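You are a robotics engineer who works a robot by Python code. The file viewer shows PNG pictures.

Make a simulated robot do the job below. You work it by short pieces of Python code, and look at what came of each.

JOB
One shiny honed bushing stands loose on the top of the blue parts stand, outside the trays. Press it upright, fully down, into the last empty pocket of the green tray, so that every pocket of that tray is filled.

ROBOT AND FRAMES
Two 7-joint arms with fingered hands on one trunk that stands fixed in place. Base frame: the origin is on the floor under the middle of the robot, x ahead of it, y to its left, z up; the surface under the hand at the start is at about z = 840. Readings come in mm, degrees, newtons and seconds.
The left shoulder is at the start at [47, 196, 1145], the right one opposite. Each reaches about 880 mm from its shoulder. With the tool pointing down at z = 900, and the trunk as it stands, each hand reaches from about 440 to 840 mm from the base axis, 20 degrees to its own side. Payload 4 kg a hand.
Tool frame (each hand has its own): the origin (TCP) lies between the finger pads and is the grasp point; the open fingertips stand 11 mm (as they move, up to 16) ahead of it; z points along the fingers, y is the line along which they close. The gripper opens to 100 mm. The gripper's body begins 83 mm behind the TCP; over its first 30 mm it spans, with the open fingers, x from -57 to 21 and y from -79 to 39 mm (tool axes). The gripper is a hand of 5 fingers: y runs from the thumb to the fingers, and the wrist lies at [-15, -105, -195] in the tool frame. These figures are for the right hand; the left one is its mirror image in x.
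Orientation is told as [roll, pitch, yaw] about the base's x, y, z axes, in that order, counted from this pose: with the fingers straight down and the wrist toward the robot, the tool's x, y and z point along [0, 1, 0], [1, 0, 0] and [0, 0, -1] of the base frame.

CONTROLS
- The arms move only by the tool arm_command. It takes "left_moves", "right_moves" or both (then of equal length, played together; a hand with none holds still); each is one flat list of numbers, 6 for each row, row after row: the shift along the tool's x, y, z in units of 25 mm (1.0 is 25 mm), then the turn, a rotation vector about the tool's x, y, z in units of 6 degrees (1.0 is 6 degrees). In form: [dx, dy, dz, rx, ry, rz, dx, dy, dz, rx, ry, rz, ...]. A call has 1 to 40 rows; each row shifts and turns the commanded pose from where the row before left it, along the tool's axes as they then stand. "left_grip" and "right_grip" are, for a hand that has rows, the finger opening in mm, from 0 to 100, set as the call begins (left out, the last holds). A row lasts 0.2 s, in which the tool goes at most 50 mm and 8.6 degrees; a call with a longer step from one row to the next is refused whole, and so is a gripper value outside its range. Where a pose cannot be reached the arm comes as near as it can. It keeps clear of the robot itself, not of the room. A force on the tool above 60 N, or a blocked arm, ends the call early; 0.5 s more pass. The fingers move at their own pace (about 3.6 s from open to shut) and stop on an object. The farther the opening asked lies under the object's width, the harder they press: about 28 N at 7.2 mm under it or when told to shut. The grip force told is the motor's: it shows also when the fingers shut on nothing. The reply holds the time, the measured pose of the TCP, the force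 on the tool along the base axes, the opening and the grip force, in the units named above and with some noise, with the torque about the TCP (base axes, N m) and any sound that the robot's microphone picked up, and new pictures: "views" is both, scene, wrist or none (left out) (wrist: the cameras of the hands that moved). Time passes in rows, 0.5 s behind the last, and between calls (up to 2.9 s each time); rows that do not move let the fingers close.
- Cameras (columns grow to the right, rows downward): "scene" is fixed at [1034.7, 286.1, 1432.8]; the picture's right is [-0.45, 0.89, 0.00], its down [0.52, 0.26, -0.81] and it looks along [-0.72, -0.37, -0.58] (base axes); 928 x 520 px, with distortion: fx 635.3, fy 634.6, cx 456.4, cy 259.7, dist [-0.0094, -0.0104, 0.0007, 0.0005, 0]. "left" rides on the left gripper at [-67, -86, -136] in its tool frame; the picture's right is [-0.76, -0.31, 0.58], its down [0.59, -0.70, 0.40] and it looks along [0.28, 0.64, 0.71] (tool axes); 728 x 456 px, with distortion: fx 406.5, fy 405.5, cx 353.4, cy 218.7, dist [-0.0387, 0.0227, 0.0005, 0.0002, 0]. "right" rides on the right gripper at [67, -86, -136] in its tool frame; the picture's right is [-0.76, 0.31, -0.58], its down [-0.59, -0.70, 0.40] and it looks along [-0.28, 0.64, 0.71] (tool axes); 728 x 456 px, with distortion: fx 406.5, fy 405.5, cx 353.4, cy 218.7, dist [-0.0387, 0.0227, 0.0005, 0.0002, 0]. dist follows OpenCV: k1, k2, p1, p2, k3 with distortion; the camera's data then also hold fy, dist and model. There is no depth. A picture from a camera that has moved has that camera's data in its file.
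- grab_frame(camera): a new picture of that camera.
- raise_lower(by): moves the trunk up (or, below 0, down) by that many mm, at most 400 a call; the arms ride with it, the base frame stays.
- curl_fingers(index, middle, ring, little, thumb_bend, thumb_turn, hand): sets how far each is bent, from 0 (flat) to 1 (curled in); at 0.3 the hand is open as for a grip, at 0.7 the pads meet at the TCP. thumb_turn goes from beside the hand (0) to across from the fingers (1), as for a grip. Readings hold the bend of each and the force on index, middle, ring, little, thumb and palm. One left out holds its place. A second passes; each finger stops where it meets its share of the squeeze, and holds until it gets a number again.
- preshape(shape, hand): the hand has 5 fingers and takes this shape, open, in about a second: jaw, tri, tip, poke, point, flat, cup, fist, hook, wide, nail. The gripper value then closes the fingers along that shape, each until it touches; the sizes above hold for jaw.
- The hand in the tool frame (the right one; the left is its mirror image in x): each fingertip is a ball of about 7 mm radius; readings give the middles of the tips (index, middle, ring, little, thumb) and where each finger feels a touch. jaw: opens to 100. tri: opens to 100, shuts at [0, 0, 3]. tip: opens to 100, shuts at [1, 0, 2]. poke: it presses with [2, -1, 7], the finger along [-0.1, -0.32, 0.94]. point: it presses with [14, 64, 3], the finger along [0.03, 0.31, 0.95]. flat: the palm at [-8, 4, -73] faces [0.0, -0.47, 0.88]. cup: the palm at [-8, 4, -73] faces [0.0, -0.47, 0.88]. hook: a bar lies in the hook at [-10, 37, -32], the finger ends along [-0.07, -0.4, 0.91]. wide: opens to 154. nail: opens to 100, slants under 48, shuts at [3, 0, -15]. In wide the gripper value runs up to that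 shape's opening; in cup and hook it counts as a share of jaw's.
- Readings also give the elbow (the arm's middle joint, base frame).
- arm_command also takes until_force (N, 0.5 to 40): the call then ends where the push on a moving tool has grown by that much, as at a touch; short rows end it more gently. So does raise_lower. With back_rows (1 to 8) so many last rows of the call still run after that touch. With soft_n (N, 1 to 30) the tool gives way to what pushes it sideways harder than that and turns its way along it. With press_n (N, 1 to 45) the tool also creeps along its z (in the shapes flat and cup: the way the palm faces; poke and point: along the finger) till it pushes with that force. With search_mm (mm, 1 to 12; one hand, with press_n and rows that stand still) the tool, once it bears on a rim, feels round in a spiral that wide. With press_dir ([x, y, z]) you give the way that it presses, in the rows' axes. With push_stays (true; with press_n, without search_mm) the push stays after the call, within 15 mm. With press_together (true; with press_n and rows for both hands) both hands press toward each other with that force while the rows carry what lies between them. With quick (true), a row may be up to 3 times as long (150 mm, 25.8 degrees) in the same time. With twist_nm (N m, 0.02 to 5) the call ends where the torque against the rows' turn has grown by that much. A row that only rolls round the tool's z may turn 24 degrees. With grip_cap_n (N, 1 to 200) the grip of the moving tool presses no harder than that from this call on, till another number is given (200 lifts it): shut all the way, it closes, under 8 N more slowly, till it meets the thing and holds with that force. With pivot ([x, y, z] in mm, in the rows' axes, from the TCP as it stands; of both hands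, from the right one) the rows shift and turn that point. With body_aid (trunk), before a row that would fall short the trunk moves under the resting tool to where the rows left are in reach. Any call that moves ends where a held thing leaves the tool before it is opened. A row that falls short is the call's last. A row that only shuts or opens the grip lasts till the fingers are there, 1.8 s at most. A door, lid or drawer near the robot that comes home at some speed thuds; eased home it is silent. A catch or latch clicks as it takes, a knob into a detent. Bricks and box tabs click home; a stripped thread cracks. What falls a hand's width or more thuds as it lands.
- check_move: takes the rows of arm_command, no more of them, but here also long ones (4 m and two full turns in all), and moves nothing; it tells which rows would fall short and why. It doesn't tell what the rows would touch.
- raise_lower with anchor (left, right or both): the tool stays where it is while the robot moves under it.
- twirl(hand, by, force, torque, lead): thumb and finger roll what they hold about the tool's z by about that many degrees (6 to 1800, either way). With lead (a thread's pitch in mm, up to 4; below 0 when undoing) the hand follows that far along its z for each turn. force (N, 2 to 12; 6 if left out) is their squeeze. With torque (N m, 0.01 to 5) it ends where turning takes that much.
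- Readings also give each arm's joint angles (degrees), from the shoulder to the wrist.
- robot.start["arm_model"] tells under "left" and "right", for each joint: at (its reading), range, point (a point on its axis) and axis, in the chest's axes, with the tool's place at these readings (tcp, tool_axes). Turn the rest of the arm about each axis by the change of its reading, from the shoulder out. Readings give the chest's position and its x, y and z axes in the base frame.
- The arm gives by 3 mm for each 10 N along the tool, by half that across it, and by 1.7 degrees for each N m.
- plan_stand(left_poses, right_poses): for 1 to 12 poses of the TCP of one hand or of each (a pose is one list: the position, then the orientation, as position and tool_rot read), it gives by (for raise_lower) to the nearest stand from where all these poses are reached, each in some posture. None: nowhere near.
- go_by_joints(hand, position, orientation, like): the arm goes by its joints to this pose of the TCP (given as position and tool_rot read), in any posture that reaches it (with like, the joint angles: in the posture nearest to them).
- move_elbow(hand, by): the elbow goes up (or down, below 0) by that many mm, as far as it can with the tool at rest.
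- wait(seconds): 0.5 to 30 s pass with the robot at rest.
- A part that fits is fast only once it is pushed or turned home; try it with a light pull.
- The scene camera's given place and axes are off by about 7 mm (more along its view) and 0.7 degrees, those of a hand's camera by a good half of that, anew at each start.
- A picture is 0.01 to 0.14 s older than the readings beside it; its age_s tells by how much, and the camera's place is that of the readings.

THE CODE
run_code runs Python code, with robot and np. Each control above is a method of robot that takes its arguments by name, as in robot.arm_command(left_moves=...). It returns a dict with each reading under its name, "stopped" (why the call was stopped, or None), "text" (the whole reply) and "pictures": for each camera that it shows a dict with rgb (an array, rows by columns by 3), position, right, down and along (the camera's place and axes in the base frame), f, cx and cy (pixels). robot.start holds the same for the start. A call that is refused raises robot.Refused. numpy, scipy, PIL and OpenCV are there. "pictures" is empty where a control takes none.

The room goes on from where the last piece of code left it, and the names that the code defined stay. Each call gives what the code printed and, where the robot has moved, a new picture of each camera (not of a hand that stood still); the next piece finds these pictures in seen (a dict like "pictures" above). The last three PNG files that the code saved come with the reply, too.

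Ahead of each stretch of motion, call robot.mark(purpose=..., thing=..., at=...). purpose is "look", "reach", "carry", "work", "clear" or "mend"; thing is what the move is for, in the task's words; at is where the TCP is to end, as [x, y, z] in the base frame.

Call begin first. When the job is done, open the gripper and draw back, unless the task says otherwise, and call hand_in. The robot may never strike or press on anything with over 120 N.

Request:
begin()

```text
The code runs in /workdir/runs/start0.
t: 0.0
left_position: [542.7, 353.0, 1109.9]
left_tool_rot: [0.0, 0.0, 0.0]
left_ft_force: [1.2, 0.3, 0.0]
left_ft_torque: [-0.02, 0.01, -0.02]
left_opening: 99.8
left_grip_force: 0.0
left_shape: jaw
left_bend: [0.3, 0.3, 0.3, 0.3, 0.3, 0.98]
left_finger forces: [0.0, 0.0, 0.1, 0.1, 0.0, 0.0]
left_fingertips: [[-6.0, 55.2, -0.4], [11.9, 56.5, 3.8], [27.4, 57.9, -0.1], [43.4, 53.5, -21.1], [-0.1, -57.2, 3.1]]
left_joint angles: [63.9, 46.4, -10.4, 103.7, 52.2, -112.8, 18.6]
left_elbow: [266.5, 443.3, 1045.8]
right_position: [640.1, -75.4, 1077.2]
right_tool_rot: [-0.1, -0.1, 0.0]
right_ft_force: [0.6, -1.1, 0.6]
right_ft_torque: [-0.01, 0.0, -0.02]
right_opening: 99.9
right_grip_force: 0.1
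right_shape: jaw
right_bend: [0.3, 0.3, 0.3, 0.3, 0.3, 0.98]
right_finger forces: [0.0, 0.0, 0.0, 0.0, 0.0, 0.0]
right_fingertips: [[6.4, 54.6, 0.6], [-10.9, 57.2, 4.2], [-27.4, 56.8, 0.2], [-42.6, 53.0, -21.1], [0.8, -57.9, 3.1]]
right_joint angles: [74.6, 11.8, -33.1, 88.6, 27.7, -109.5, 34.2]
right_elbow: [373.9, -249.7, 1048.6]
trunk travel left (down, up): [-344.0, 403.0]
chest position: [27.2, -0.6, 1147.1]
chest axes: [[0.9959, -0.0002, -0.0907], [0.0002, 1.0, -0.0001], [0.0907, 0.0001, 0.9959]]
at 0 s; pictures: scene, right, left
```

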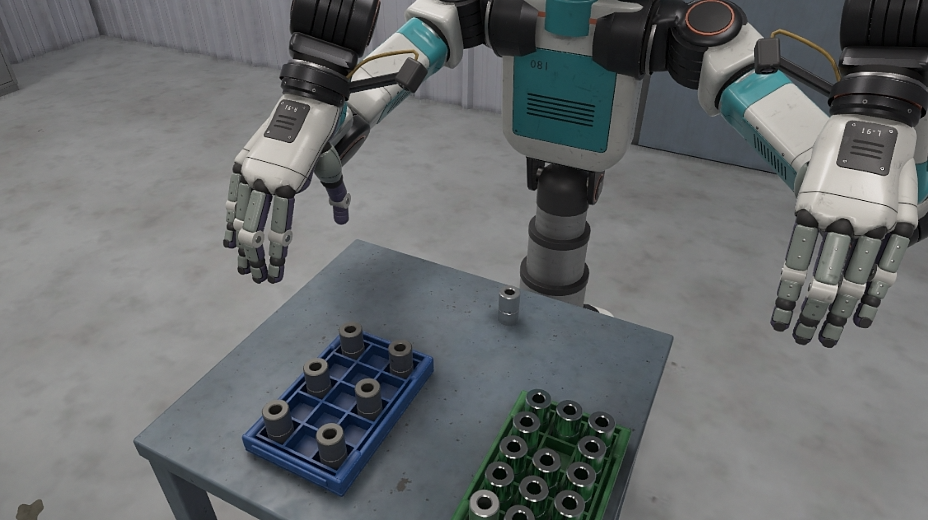

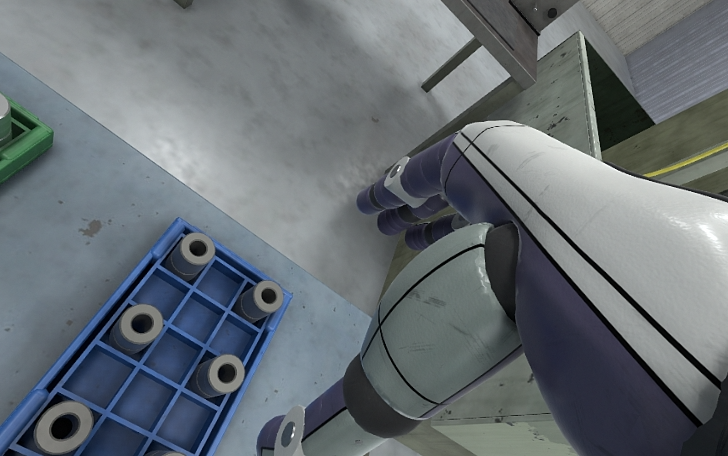

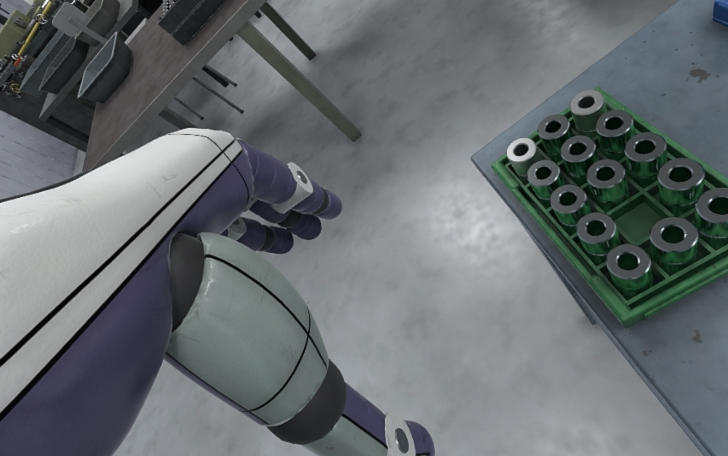

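```python
import cv2, json
from PIL import Image
S=robot.start
print(S.keys())
for k,p in S['pictures'].items():
    print(k,{a:b for a,b in p.items() if a!='rgb'})
print(S['arm_model'])
def crop(rgb,x0,y0,x1,y1,s,name):
    im=cv2.resize(np.ascontiguousarray(rgb[y0:y1,x0:x1]),None,fx=s,fy=s,interpolation=cv2.INTER_CUBIC)
    Image.fromarray(im).save(name)
P=S['pictures']
crop(P['scene']['rgb'],470,270,550,340,12,'a.png')
crop(P['scene']['rgb'],440,370,660,520,5,'b.png')
crop(P['left']['rgb'],470,70,728,340,4,'c.png')
```

```text
dict_keys(['stopped', 'text', 't', 'left_position', 'left_tool_rot', 'left_ft_force', 'left_ft_torque', 'left_opening', 'left_grip_force', 'left_shape', 'left_bend', 'left_finger forces', 'left_fingertips', 'left_joint angles', 'left_elbow', 'right_position', 'right_tool_rot', 'right_ft_force', 'right_ft_torque', 'right_opening', 'right_grip_force', 'right_shape', 'right_bend', 'right_finger forces', 'right_fingertips', 'right_joint angles', 'right_elbow', 'trunk travel left (down, up)', 'chest position', 'chest axes', 'pictures', 'arm_model'])
scene {'position': array([1034.7,  286.1, 1432.8]), 'right': array([-0.4518,  0.8921,  0.    ]), 'down': array([ 0.5215,  0.2641, -0.8114]), 'along': array([-0.7238, -0.3666, -0.5845]), 'f': 635.3, 'cx': 456.4, 'cy': 259.7, 'fy': 634.6, 'dist': array([-0.0094, -0.0104,  0.0007,  0.0005,  0.    ]), 'model': 'radial', 'age_s': 0.048}
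right {'position': array([ 554.1,   -6.9, 1212.7]), 'right': array([ 0.3072, -0.7571,  0.5765]), 'down': array([-0.7033, -0.5887, -0.3984]), 'along': array([ 0.6411, -0.2832, -0.7134]), 'f': 406.5, 'cx': 353.4, 'cy': 218.7, 'fy': 405.5, 'dist': array([-0.0387,  0.0227,  0.0005,  0.0002,  0.    ]), 'model': 'radial', 'age_s': 0.041}
left {'position': array([ 457.1,  286.2, 1245.8]), 'right': array([-0.3058, -0.758 , -0.5761]), 'down': array([-0.7037,  0.5876, -0.3994]), 'along': array([ 0.6412,  0.2834, -0.713 ]), 'f': 406.5, 'cx': 353.4, 'cy': 218.7, 'fy': 405.5, 'dist': array([-0.0387,  0.0227,  0.0005,  0.0002,  0.    ]), 'model': 'radial', 'age_s': 0.026}
{'left': {'at': [63.88, 46.4, -10.42, 103.73, 52.21, -112.75, 18.56], 'range': [[-66.0, 170.0], [-23.0, 147.0], [-147.0, 147.0], [2.0, 144.0], [-164.0, 164.0], [-115.0, 115.0], [-172.0, 172.0]], 'point': [[19.4, 125.1, 0.3], [19.4, 196.1, 0.3], [83.2, 270.6, -30.9], [248.7, 440.8, -78.6], [310.3, 431.6, 7.0], [393.7, 368.5, 195.3], [430.7, 368.5, 154.6]], 'axis': [[0.0, -1.0, -0.0001], [0.4398, -0.0001, 0.8981], [-0.6193, -0.7242, 0.3032], [0.5602, -0.6782, -0.4757], [-0.3874, 0.2931, -0.8741], [-0.2354, -0.9481, -0.2136], [-0.6722, 0.0001, 0.7404]], 'slides': [False, False, False, False, False, False, False], 'tcp': [516.3, 353.4, 10.7], 'tool_axes': [[-0.0002, 1.0, -0.0003], [0.9958, 0.0002, 0.0912], [0.0912, -0.0003, -0.9958]]}, 'right': {'at': [74.63, 11.83, -33.13, 88.57, 27.71, -109.52, 34.17], 'range': [[-66.0, 170.0], [-23.0, 147.0], [-147.0, 147.0], [2.0, 144.0], [-164.0, 164.0], [-115.0, 115.0], [-172.0, 172.0]], 'point': [[19.4, -125.3, 0.3], [19.4, -196.3, 0.2], [116.6, -217.4, -26.4], [353.4, -250.4, -65.0], [417.7, -203.4, 4.7], [493.8, -89.3, 170.9], [530.7, -89.3, 130.1]], 'axis': [[0.0, -1.0, -0.0001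], [-0.2647, 0.0001, -0.9643], [0.9439, -0.205, -0.2591], [-0.021, -0.8197, 0.5724], [0.3532, 0.5295, 0.7713], [0.4163, -0.8272, 0.3773], [0.6716, 0.0002, -0.7409]], 'slides': [False, False, False, False, False, False, False], 'tcp': [616.2, -74.3, -13.7], 'tool_axes': [[-0.0003, 1.0, 0.0], [0.9959, 0.0003, 0.0905], [0.0905, 0.0, -0.9959]]}}
at 0 s; pictures: a.png, b.png, c.png
```

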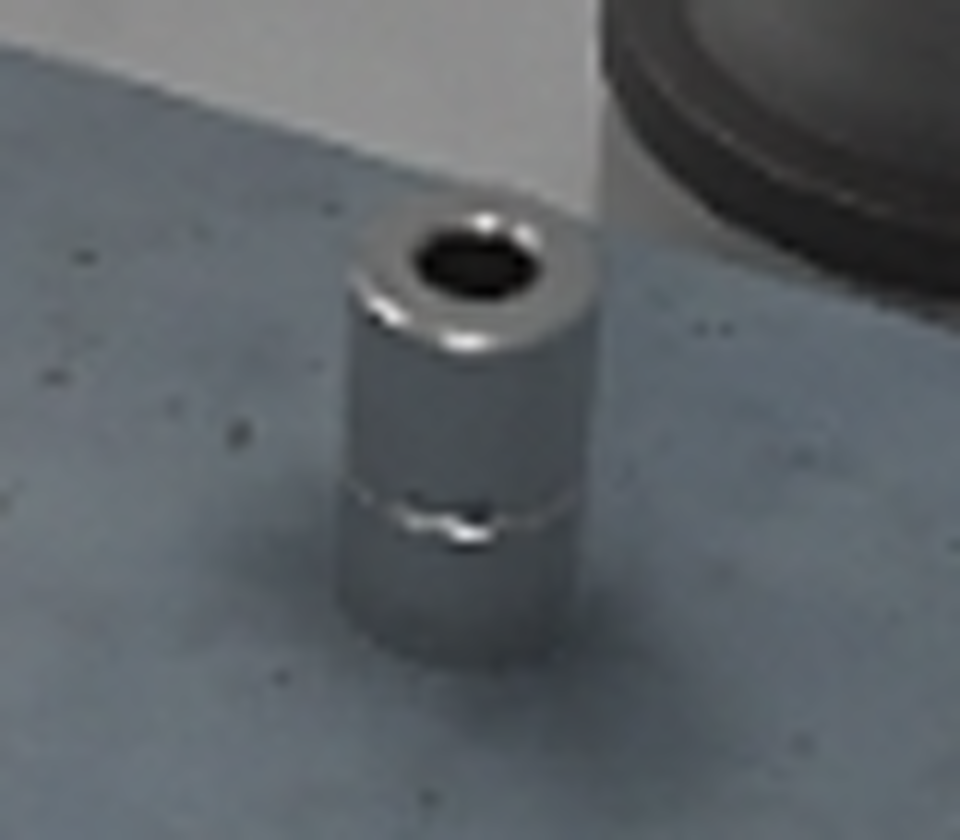

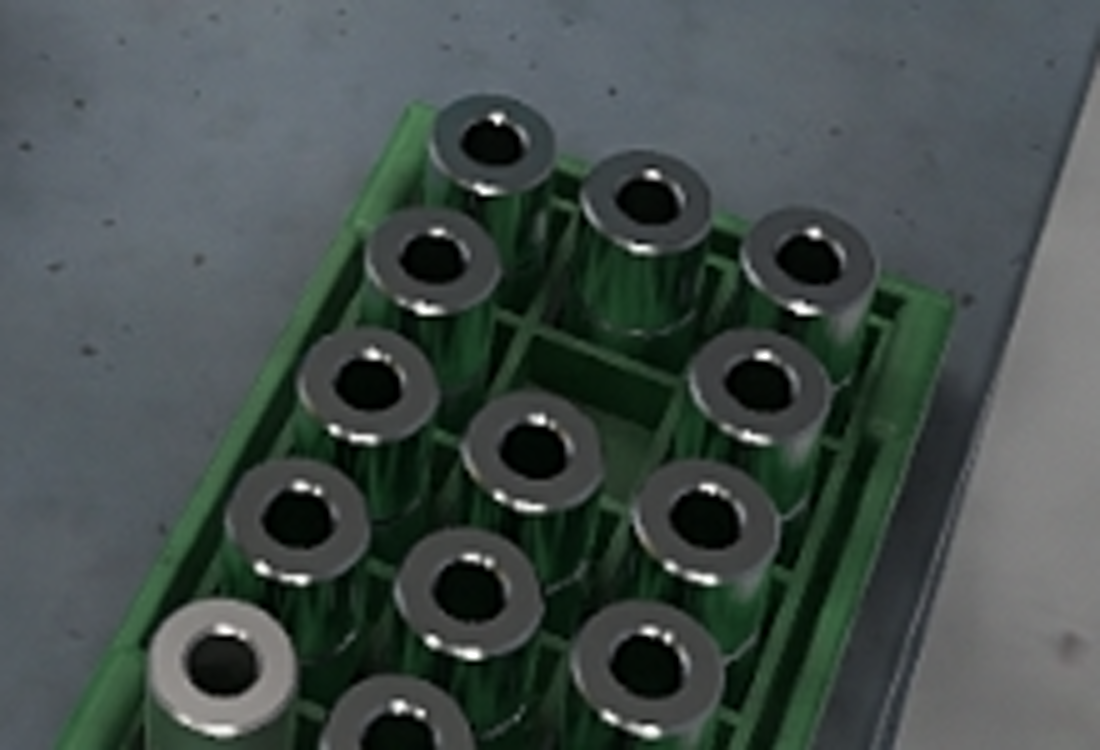

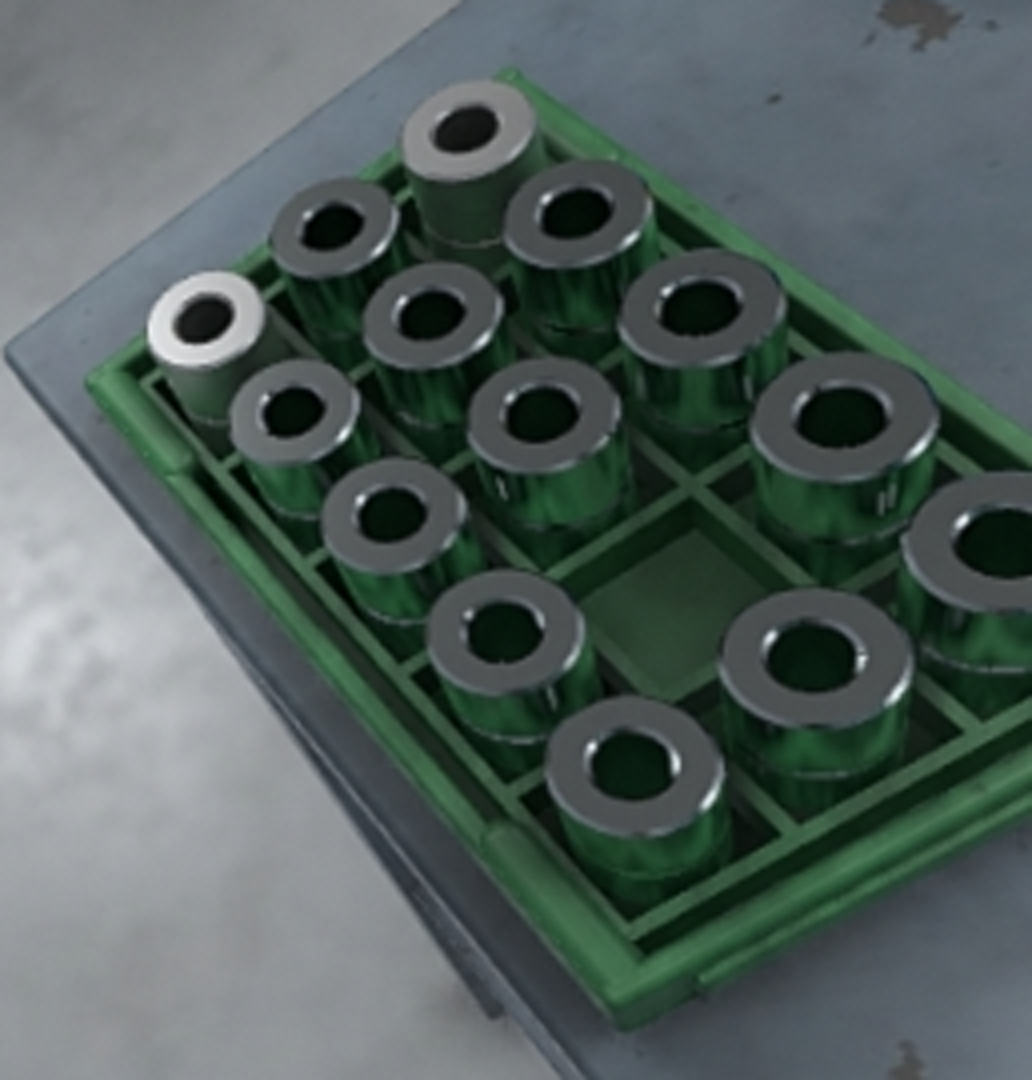

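```python
def Kd(p): return np.array([[p['f'],0,p['cx']],[0,p['fy'],p['cy']],[0,0,1.]]),np.array(p['dist'],float)
def Rc(p): return np.array([p['right'],p['down'],p['along']]).T
def ray(p,uv):
    K,d=Kd(p); n=cv2.undistortPoints(np.array([[uv]],float),K,d)[0,0]
    v=Rc(p)@np.array([n[0],n[1],1]); return np.array(p['position'],float),v/np.linalg.norm(v)
def onz(p,uv,z):
    o,v=ray(p,uv); return o+v*(z-o[2])/v[2]
def proj(p,X):
    K,d=Kd(p); X=np.atleast_2d(np.array(X,float)); c=(X-p['position'])@Rc(p)
    return cv2.projectPoints(c,np.zeros(3),np.zeros(3),K,d)[0][:,0]
def tri(rs):
    A=np.zeros((3,3));b=np.zeros(3)
    for o,v in rs:
        M=np.eye(3)-np.outer(v,v);A+=M;b+=M@o
    X=np.linalg.solve(A,b)
    return X,[np.linalg.norm(np.cross(X-o,v)) for o,v in rs]
def unc(uv,x0,y0,s): return ((uv[0]+.5)/s-.5+x0,(uv[1]+.5)/s-.5+y0)
np.set_printoptions(precision=1,suppress=True)
sc={(0,0):(493,143),(0,1):(647,201),(0,2):(809,259),(1,0):(433,260),(1,2):(760,385),(2,0):(368,383),(2,1):(533,451),(2,2):(706,519),(3,0):(298,518),(3,1):(469,591),(3,2):(648,666),(4,0):(222,665)}
lf={(0,2):(634,765),(0,1):(815,655),(0,0):(1003,540),(1,2):(505,632),(1,0):(843,414),(2,2):(393,514),(2,1):(543,413),(2,0):(701,307),(3,2):(295,410),(3,1):(432,314),(3,0):(578,212),(4,2):(205,318),(4,1):(334,227),(4,0):(467,128)}
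for k in sc:
    X,e=tri([ray(P['scene'],unc(sc[k],440,370,5)),ray(P['left'],unc(lf[k],470,70,4))])
    print(k,X,np.round(e,1))
for z in (835,840,845): print(z,onz(P['scene'],unc((458,590),470,270,12),z))
for z in (870,875,880,885): print(z,onz(P['scene'],unc((477,265),470,270,12),z))
crop(P['scene']['rgb'],230,310,450,510,5,'a.png')
crop(P['right']['rgb'],0,190,320,456,4,'b.png')
crop(P['scene']['rgb'],120,220,700,520,2,'c.png')
```

```text
(0, 0) [566.9 156.2 897. ] [6.5 6.5]
(0, 1) [566.3 191.5 896.6] [6.1 6.1]
(0, 2) [565.8 227.4 897.1] [6. 6.]
(1, 0) [602.4 155.9 896.1] [6.1 6.1]
(1, 2) [601.5 227.7 896.4] [5.9 5.9]
(2, 0) [638.  156.  895.9] [6.2 6.2]
(2, 1) [637.8 191.8 895.8] [6. 6.]
(2, 2) [637.3 227.7 896.3] [5.9 5.9]
(3, 0) [673.8 156.  895.5] [6. 6.]
(3, 1) [673.6 192.  895.7] [5.9 5.9]
(3, 2) [673.3 227.7 896. ] [5.6 5.6]
(4, 0) [710.  156.3 895.6] [6. 6.]
835 [389.9  41.5 835. ]
840 [395.3  43.6 840. ]
845 [400.7  45.6 845. ]
870 [373.   34.9 870. ]
875 [378.9  37.2 875. ]
880 [384.8  39.4 880. ]
885 [390.7  41.6 885. ]
at 0 s; pictures: a.png, b.png, c.png
```

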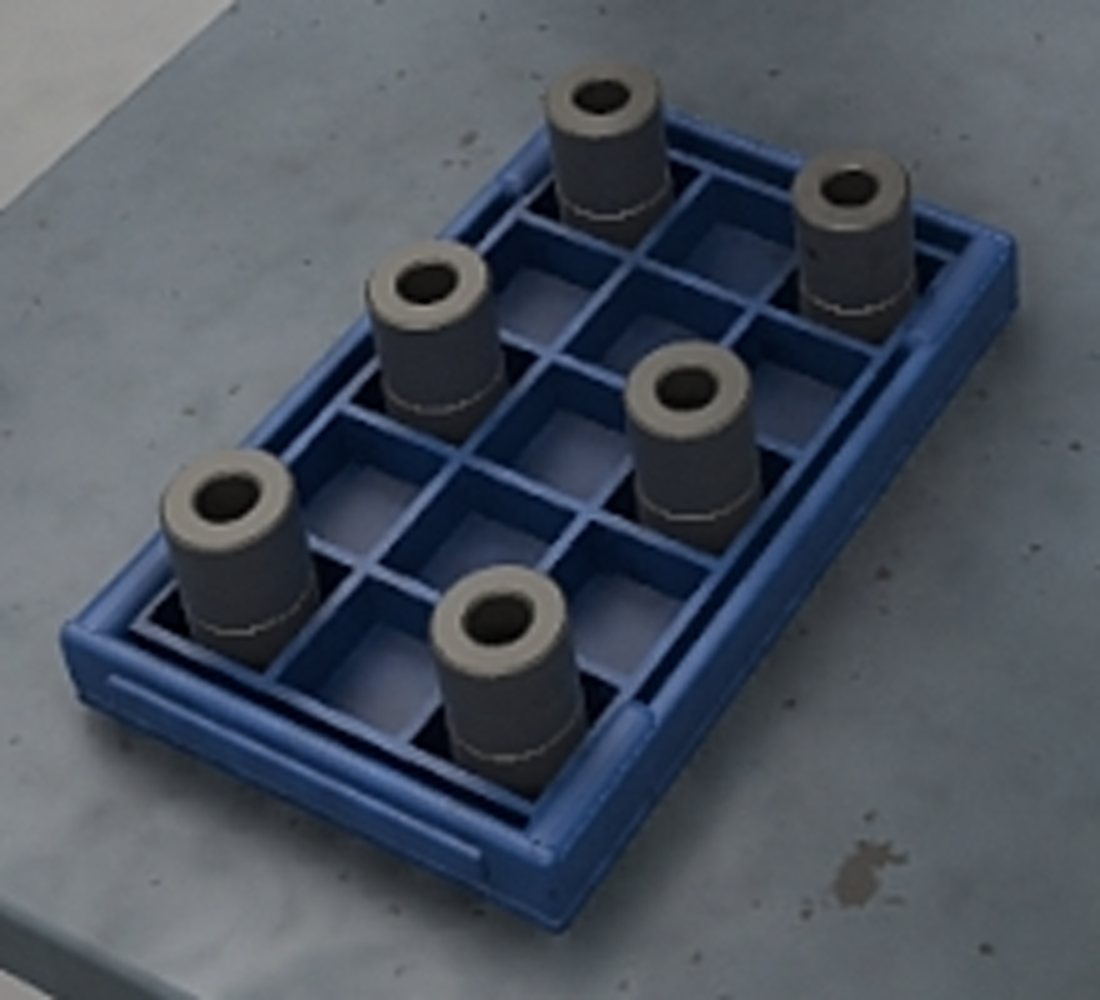

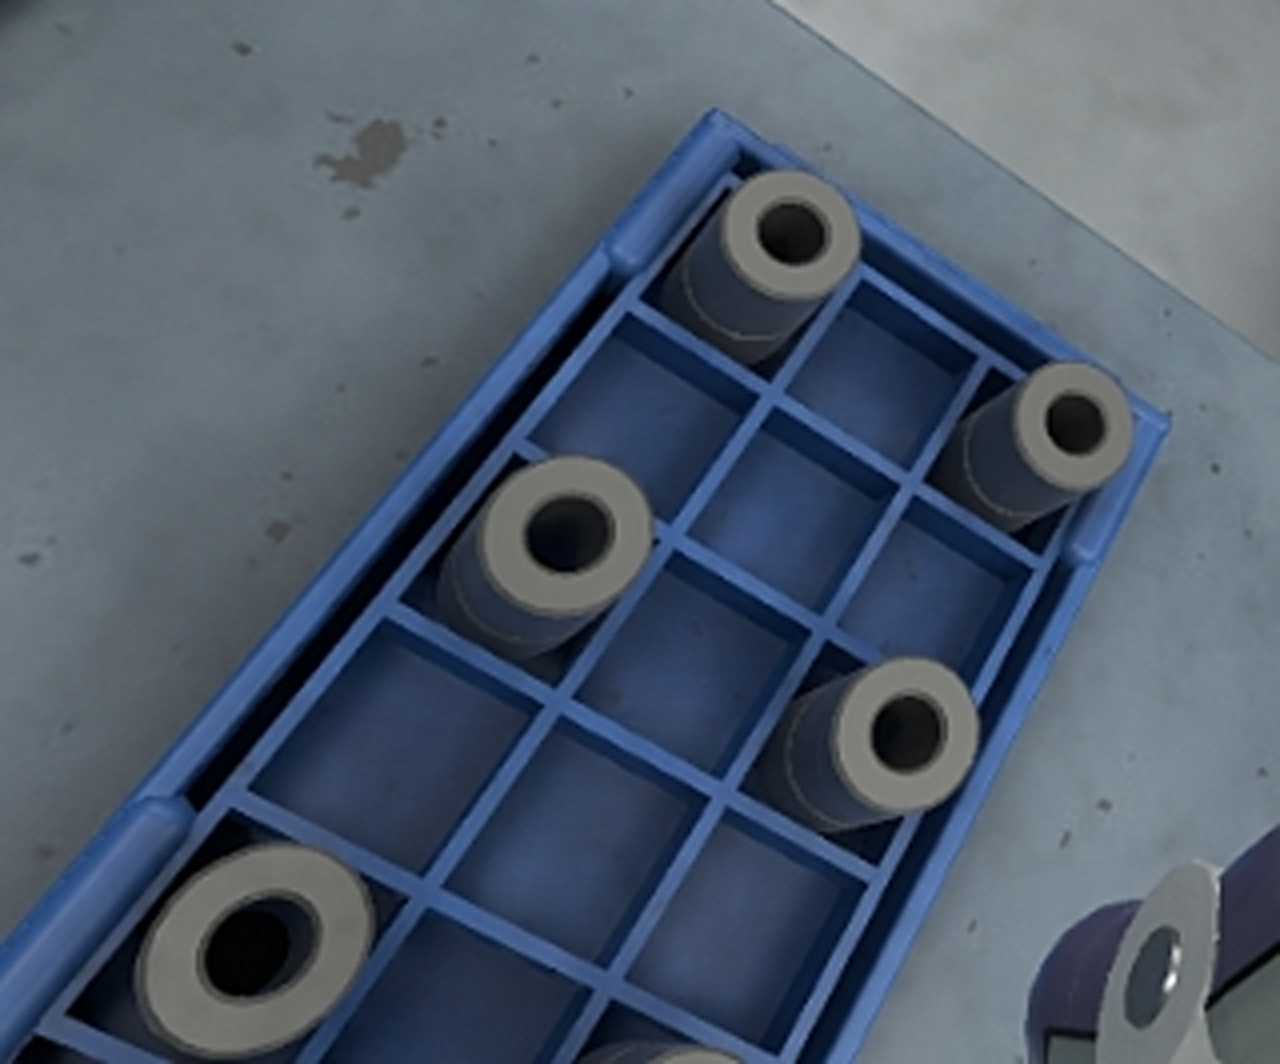

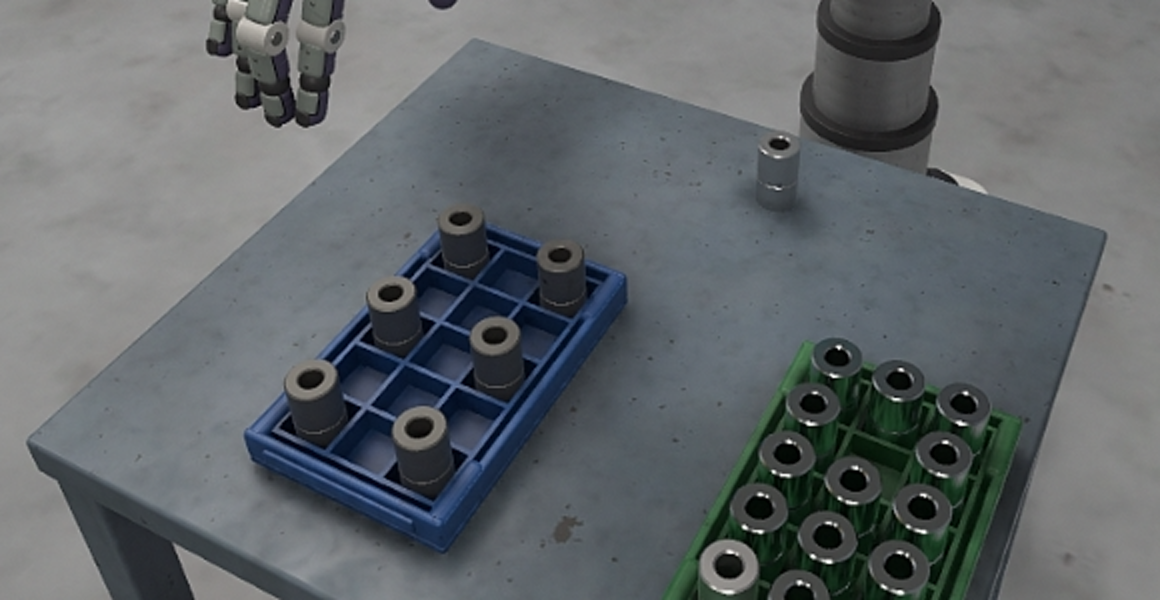

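```python
from scipy.spatial.transform import Rotation as Rot
R0=np.array([[0,1,0],[1,0,0],[0,0,-1.]]).T
def Rtool(rpy): return Rot.from_euler('xyz',rpy,degrees=True).as_matrix()@R0
def tips(r,h): return np.array(r[h+'_position'])+np.array(r[h+'_fingertips'])@Rtool(r[h+'_tool_rot']).T
def cropm(p,x0,y0,x1,y1,s,name,pts=(),gain=1,lines=()):
    im=cv2.resize(np.ascontiguousarray(p['rgb'][y0:y1,x0:x1]),None,fx=s,fy=s,interpolation=cv2.INTER_CUBIC)
    if gain!=1: im=(255*(im/255.)**(1/gain)).astype(np.uint8)
    f=lambda u:(int(round((u[0]-x0+.5)*s-.5)),int(round((u[1]-y0+.5)*s-.5)))
    for u in pts: cv2.circle(im,f(u),3,(255,0,0),-1)
    for L in lines:
        cv2.polylines(im,[np.array([f(u) for u in L],np.int32)],False,(255,255,0),1,cv2.LINE_AA)
    Image.fromarray(im).save(name)
def ball(p,X,r=7):
    v=X-p['position'];v/=np.linalg.norm(v);a=np.cross(v,[0,0,1.]);a/=np.linalg.norm(a);b=np.cross(v,a)
    t=np.linspace(0,2*np.pi,40);return proj(p,X+r*(np.outer(np.cos(t),a)+np.outer(np.sin(t),b)))
p=P['scene']
cropm(p,210,170,370,300,7,'a.png',proj(p,tips(S,'right')),1.5,[ball(p,X) for X in tips(S,'right')])
cropm(p,750,240,910,360,7,'b.png',proj(p,tips(S,'left')),1.5,[ball(p,X) for X in tips(S,'left')])
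p=P['left']
cropm(p,200,130,460,456,3,'c.png',proj(p,tips(S,'left')),1.5,[ball(p,X) for X in tips(S,'left')])
```

```text
at 0 s; pictures: a.png, b.png, c.png
```

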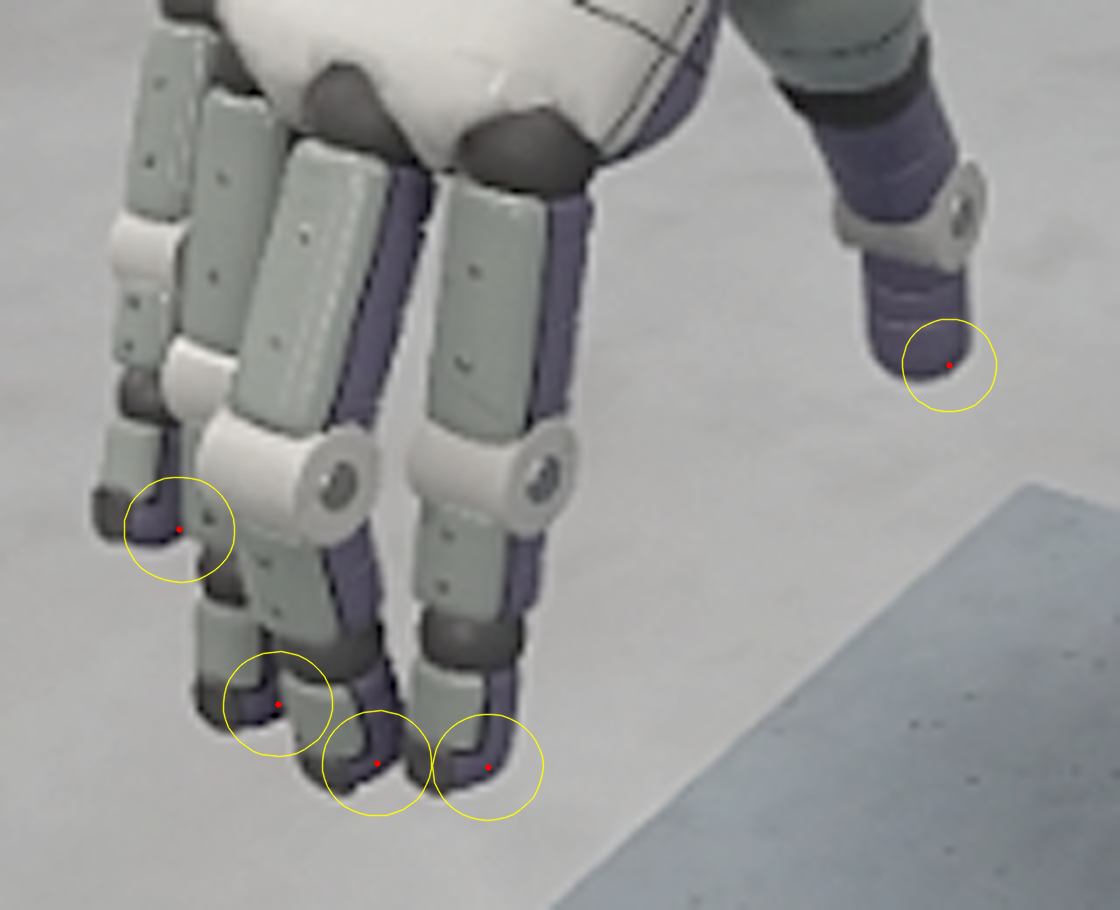

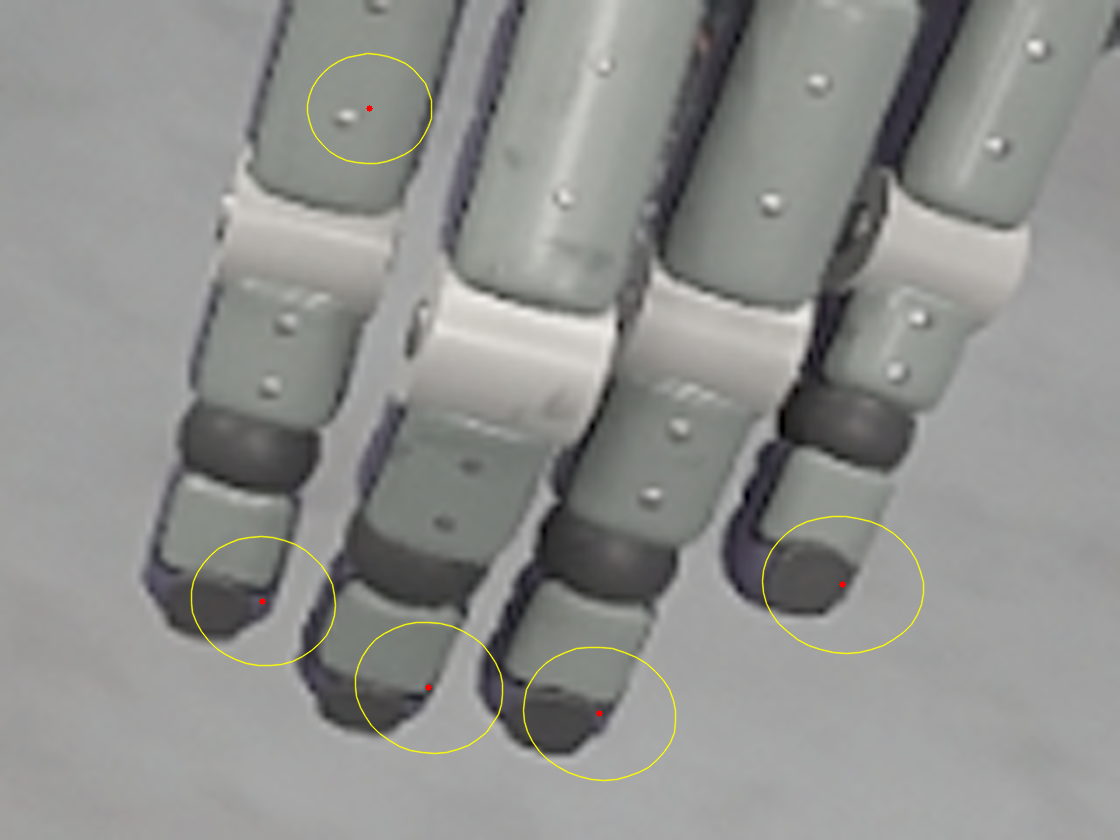

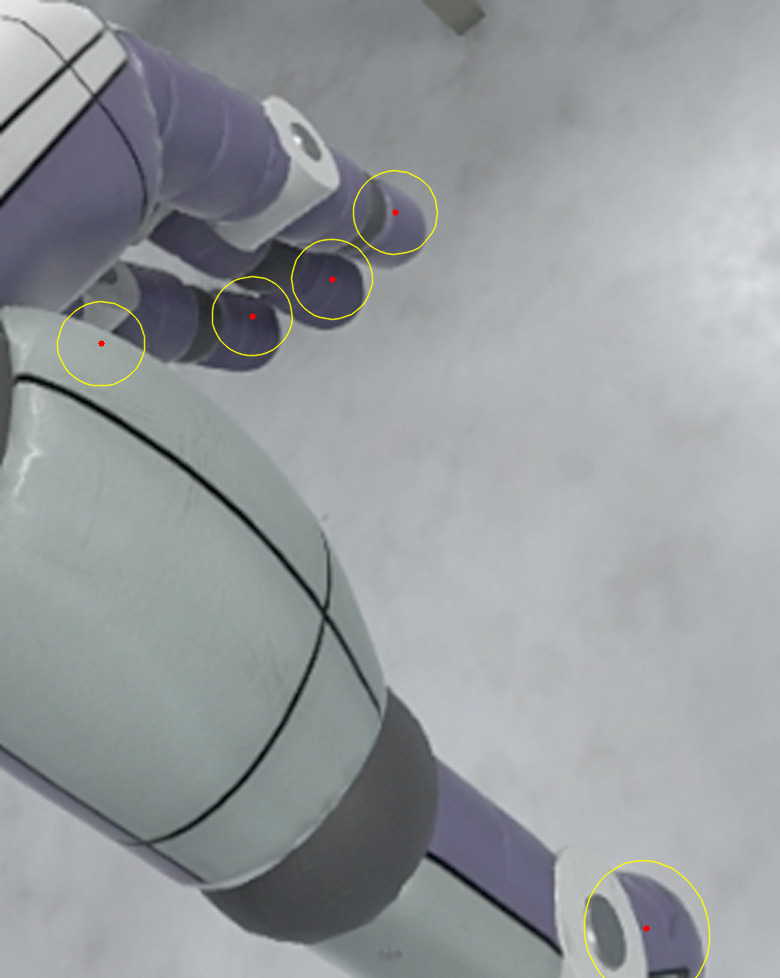

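```python
p=P['right']
cropm(p,230,130,490,456,3,'a.png',proj(p,tips(S,'right')),1.5,[ball(p,X) for X in tips(S,'right')])
cropm(P['left'],630,0,728,120,8,'b.png',(),1.3)
cropm(P['right'],0,70,130,260,6,'c.png',(),1.3)
```

```text
at 0 s; pictures: a.png, b.png, c.png
```

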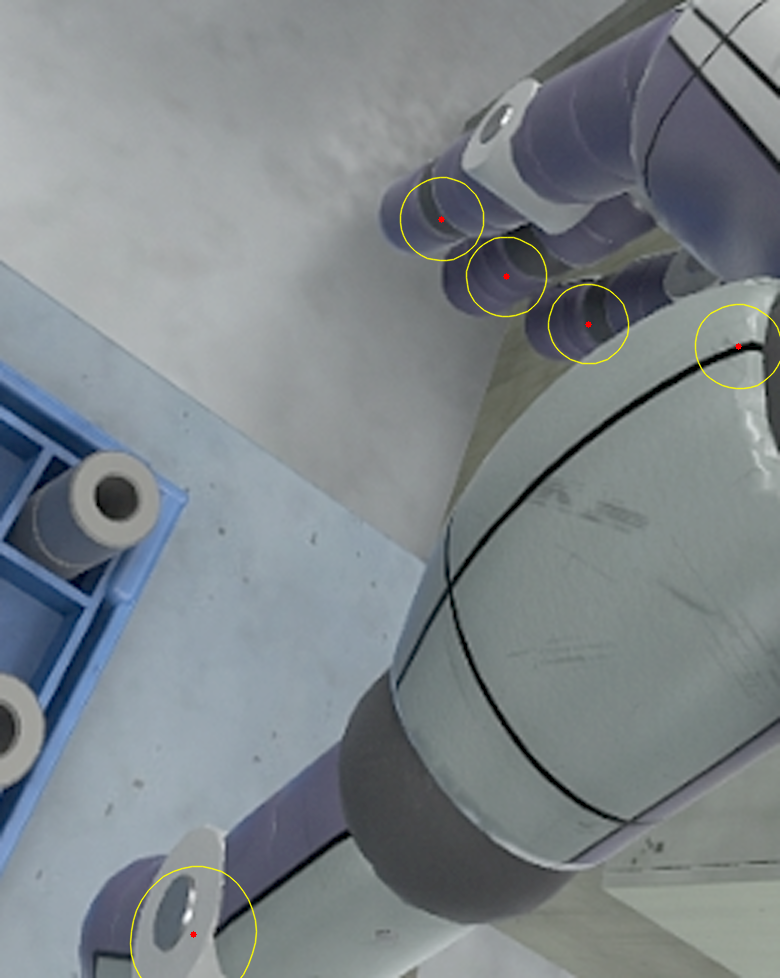

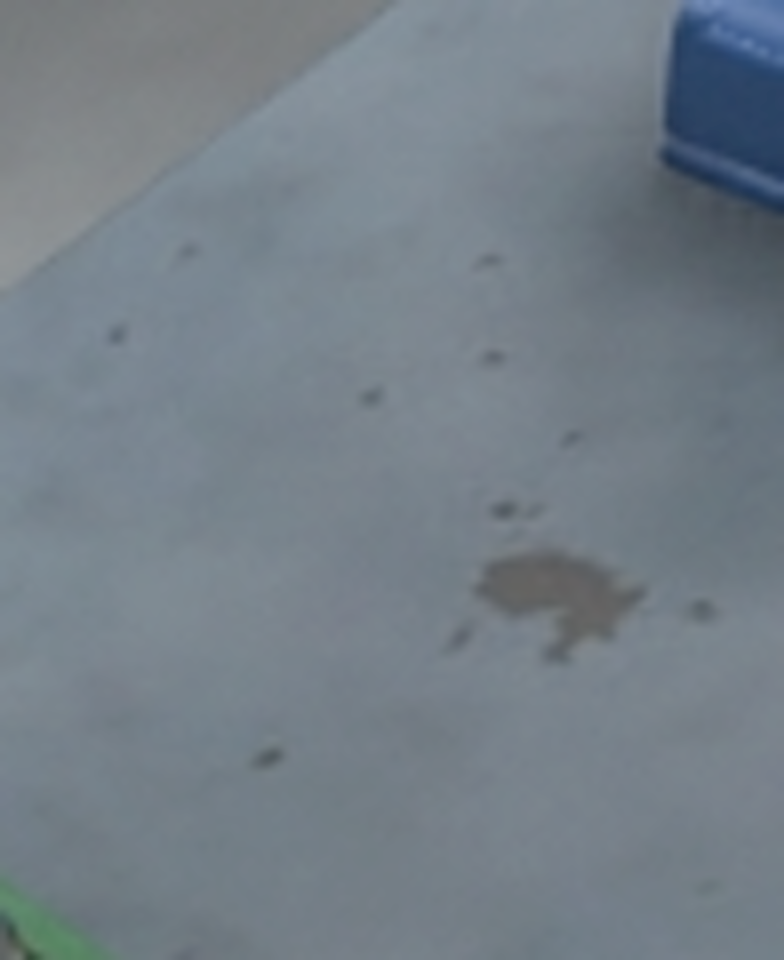

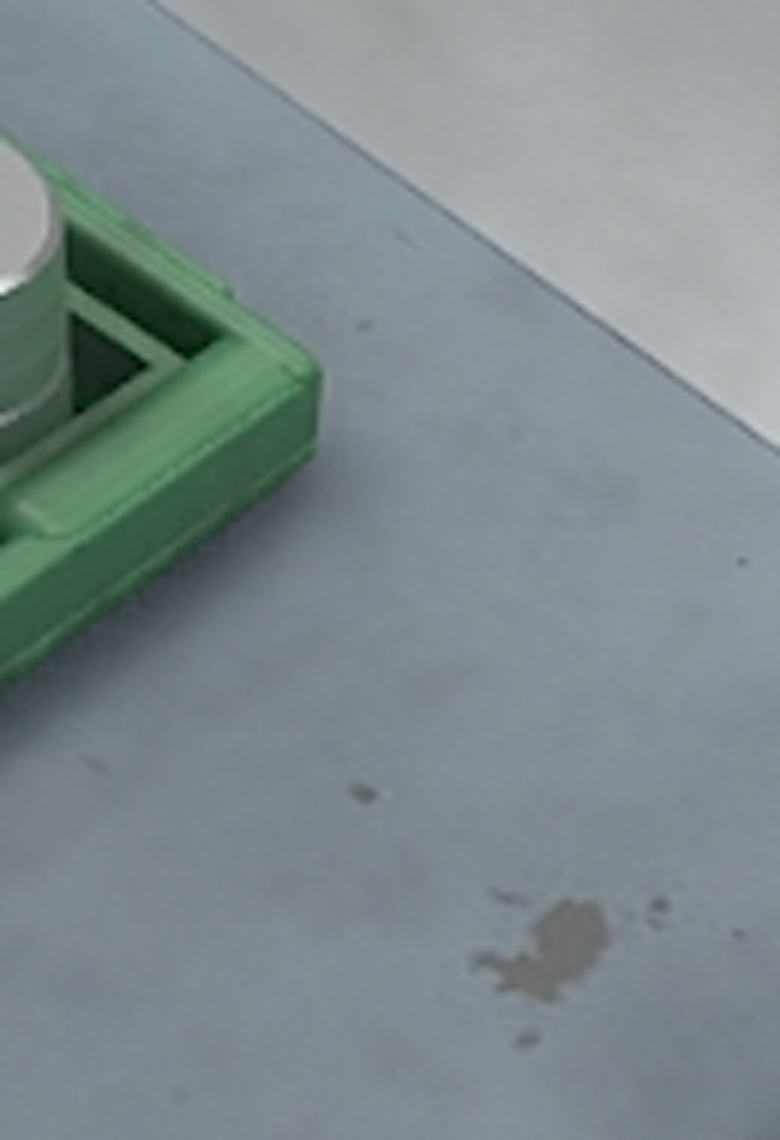

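```python
from scipy.optimize import least_squares
def corr(p,c):
    q=dict(p);R=Rc(p);q['position']=np.array(p['position'])+R@c[:3]
    R2=R@Rot.from_rotvec(np.radians(c[3:6])).as_matrix();q['right'],q['down'],q['along']=R2.T;return q
obs=[] # (cam name, picture, key, uv, sigma)
def add(cam,p,d,x0,y0,s,sig=0.5):
    for k,uv in d.items(): obs.append((cam,p,k,np.array(unc(uv,x0,y0,s)),sig))
add('scene',P['scene'],{('g',)+k:v for k,v in sc.items()},440,370,5)
add('left',P['left'],{('g',)+k:v for k,v in lf.items()},470,70,4)
add('scene',P['scene'],{('b',4,2):(498,618),('b',4,0):(227,497),('b',2,2):(688,387),('b',2,0):(428,283),('b',0,2):(850,187),
  ('c',3.5,.5):(361,567),('c',2.5,.5):(459,456),('c',1.5,.5):(551,354),('c',.5,.5):(635,258),('c',2.5,1.5):(585,512),('c',.5,1.5):(753,305),
  ('t','A'):(987,948),('t','B'):(806,912)},230,310,5)
add('right',P['right'],{('b',4,2):(792,233),('b',4,0):(1074,424),('b',2,2):(569,533),('b',2,0):(907,733),('b',0,2):(259,946),
  ('c',3.5,1.5):(770,392),('c',3.5,.5):(910,483),('c',2.5,1.5):(670,535),('c',2.5,.5):(824,627),('c',1.5,1.5):(557,700),('c',1.5,.5):(724,792),('c',.5,1.5):(424,891),('c',.5,.5):(608,984)},0,190,4)
add('left',P['left'],{('t','A'):(268,757),('t','B'):(503,510),('t','C'):(702,609)},630,0,8)
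add('right',P['right'],{('t','A'):(363,793),('t','B'):(659,905),('t','C'):(527,1041)},0,70,6)
add('left',P['left'],{('h',1.5,.5):(691,483),('h',1.5,1.5):(541,582)},470,70,4,0.8)
add('scene',P['scene'],{('h',.5,.5):(530,326)},440,370,5,0.8)
def addtips(cam,p,r,h,d,x0,y0,s,sig):
    T=tips(r,h);add(cam,p,{('X',)+tuple(T[i]):uv for i,uv in d.items()},x0,y0,s,sig)
addtips('scene',P['scene'],S,'right',{0:(458,742),1:(347,738),2:(243,678),3:(143,498),4:(918,335)},210,170,7,1.3)
addtips('scene',P['scene'],S,'left',{0:(211,575),1:(369,663),2:(549,686),3:(795,547)},750,240,7,1.5)
addtips('left',P['left'],S,'left',{0:(385,225),1:(324,290),2:(243,331),4:(636,940)},200,130,3,2.5)
addtips('right',P['right'],S,'right',{0:(421,213),1:(483,277),2:(565,321),4:(143,928)},230,130,3,2.5)
def fit(obs,verbose=True):
    bk=sorted({o[2] for o in obs if o[2][0]=='b'});tk=sorted({o[2] for o in obs if o[2][0]=='t'});fk=sorted({o[2] for o in obs if o[2][0]=='f'})
    x0=[0]*18+[602,192,0,36,890,860]+[600,-80,0,842,890]
    for k in bk: o=[o for o in obs if o[2]==k][0];x0+=list(onz(o[1],o[3],890)[:2])
    for k in tk: o=[o for o in obs if o[2]==k][0];x0+=list(onz(o[1],o[3],842)[:2])
    for k in fk: o=[o for o in obs if o[2]==k][0];x0+=list(onz(o[1],o[3],885))
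    def grid(x,y,a,pt,i,j,z):
        a=np.radians(a);u,v=(i-1)*pt,(j-1)*pt
        return np.array([x+u*np.cos(a)-v*np.sin(a),y+u*np.sin(a)+v*np.cos(a),z])
    def pt(x,k):
        if k[0]=='X':return np.array(k[1:])
        if k[0]=='g':return grid(*x[18:22],k[1],k[2],x[22])
        if k[0]=='h':return grid(*x[18:22],k[1],k[2],x[23])
        if k[0]=='c':return grid(*x[24:27],x[21],k[1],k[2],x[23])
        if k[0]=='b':i=29+2*bk.index(k);return np.array([x[i],x[i+1],x[28]])
        if k[0]=='t':i=29+2*len(bk)+2*tk.index(k);return np.array([x[i],x[i+1],x[27]])
        if k[0]=='f':i=29+2*len(bk)+2*len(tk)+3*fk.index(k);return x[i:i+3]
    ci={'scene':0,'left':6,'right':12}
    def res(x):
        r=[]
        for cam,p,k,uv,s in obs: r+=list((proj(corr(p,x[ci[cam]:ci[cam]+6]),pt(x,k))[0]-uv)/s)
        r+=list(x[:6]/[4,4,7,.5,.5,.5])+list(x[6:12]/[2.5,2.5,4,.3,.3,.3])+list(x[12:18]/[2.5,2.5,4,.3,.3,.3])
        return np.array(r)
    s=least_squares(res,np.array(x0,float));x=s.x;sd=np.sqrt(np.diag(np.linalg.inv(s.jac.T@s.jac)))
    if verbose:
        np.set_printoptions(precision=2,suppress=True)
        print('cost',s.cost,len(s.fun),'max',np.abs(s.fun).max());print(x[:18].reshape(3,6));print('green',x[18:24],sd[18:24]);print('blue',x[24:27],'table',x[27],sd[27],'btop',x[28])
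        for k in fk: print(k,pt(x,k),pt(sd,k))
    return x,{c:x[i:i+6] for c,i in ci.items()},lambda k:pt(x,k),s
x,C,PT,sol=fit(obs)
ps=corr(P['scene'],C['scene']);pl=corr(P['left'],C['left']);pr=corr(P['right'],C['right'])
print(onz(ps,unc((458,585),470,270,12),x[27]))
for z in (875,880,885,890): print(z,onz(ps,unc((477,262),470,270,12),z))
```

```text
cost 22.58233691011429 174 max 2.4321891113195306
[[ 0.27 -1.57 -0.71 -0.53  0.39  0.01]
 [-0.22 -1.77 -2.67  0.21  0.41 -0.03]
 [ 4.33  0.86 -0.39  0.11 -0.07 -0.47]]
green [602.8  192.11  -0.04  36.   894.15 862.55] [0.64 0.43 0.16 0.09 0.99 1.22]
blue [602.97 -57.6   -0.03] table 840.7706834693622 1.3649727598898833 btop 895.0647311519089
[401.98  53.35 840.77]
875 [385.37  46.84 875.  ]
880 [391.17  48.98 880.  ]
885 [396.97  51.12 885.  ]
890 [402.77  53.26 890.  ]
at 0 s; pictures: none, as the robot has not moved
```

```python
def circ(p,c,r,z):
    t=np.linspace(0,2*np.pi,60);return proj(p,np.c_[c[0]+r*np.cos(t),c[1]+r*np.sin(t),np.full(60,z)])
def sq(p,c,h,z): return proj(p,[[c[0]+a*h,c[1]+b*h,z] for a,b in[(-1,-1),(-1,1),(1,1),(1,-1),(-1,-1)]])
B=np.array([402.5,53.3]);G=np.array([602.8,192.1])
cropm(ps,470,270,550,340,12,'a.png',(),1.4,[circ(ps,B,15,890),circ(ps,B,15,841),circ(ps,B,7.5,890)])
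L=[]
for d in [(-36,0),(0,36),(36,0),(0,-36),(-36,36)]: L+=[circ(pl,G+d,15,894),circ(pl,G+d,7.5,894)]
L+=[sq(pl,G,16.5,862.5),sq(pl,G,16.5,845)]
cropm(pl,560,140,728,310,6,'b.png',(),1.5,L)
L=[]
for k in [('b',2,2),('b',2,0),('b',4,2),('b',4,0)]:
    c=PT(k);L+=[circ(ps,c,15,895),circ(ps,c,15,863)]
c=np.array([603+72,-57.6]);L+=[sq(ps,c,16.5,862.5),sq(ps,c,16.5,845)]
cropm(ps,240,340,400,500,6,'c.png',(),1.5,L)
for k in [('b',2,2),('b',2,0),('b',4,2),('b',4,0),('b',0,2)]: print(PT(k))
```

```text
[638.9  -21.8  895.06]
[638.68 -93.65 895.06]
[710.65 -21.85 895.06]
[710.41 -93.55 895.06]
[566.96 -21.69 895.06]
at 0 s; pictures: a.png, b.png, c.png
```

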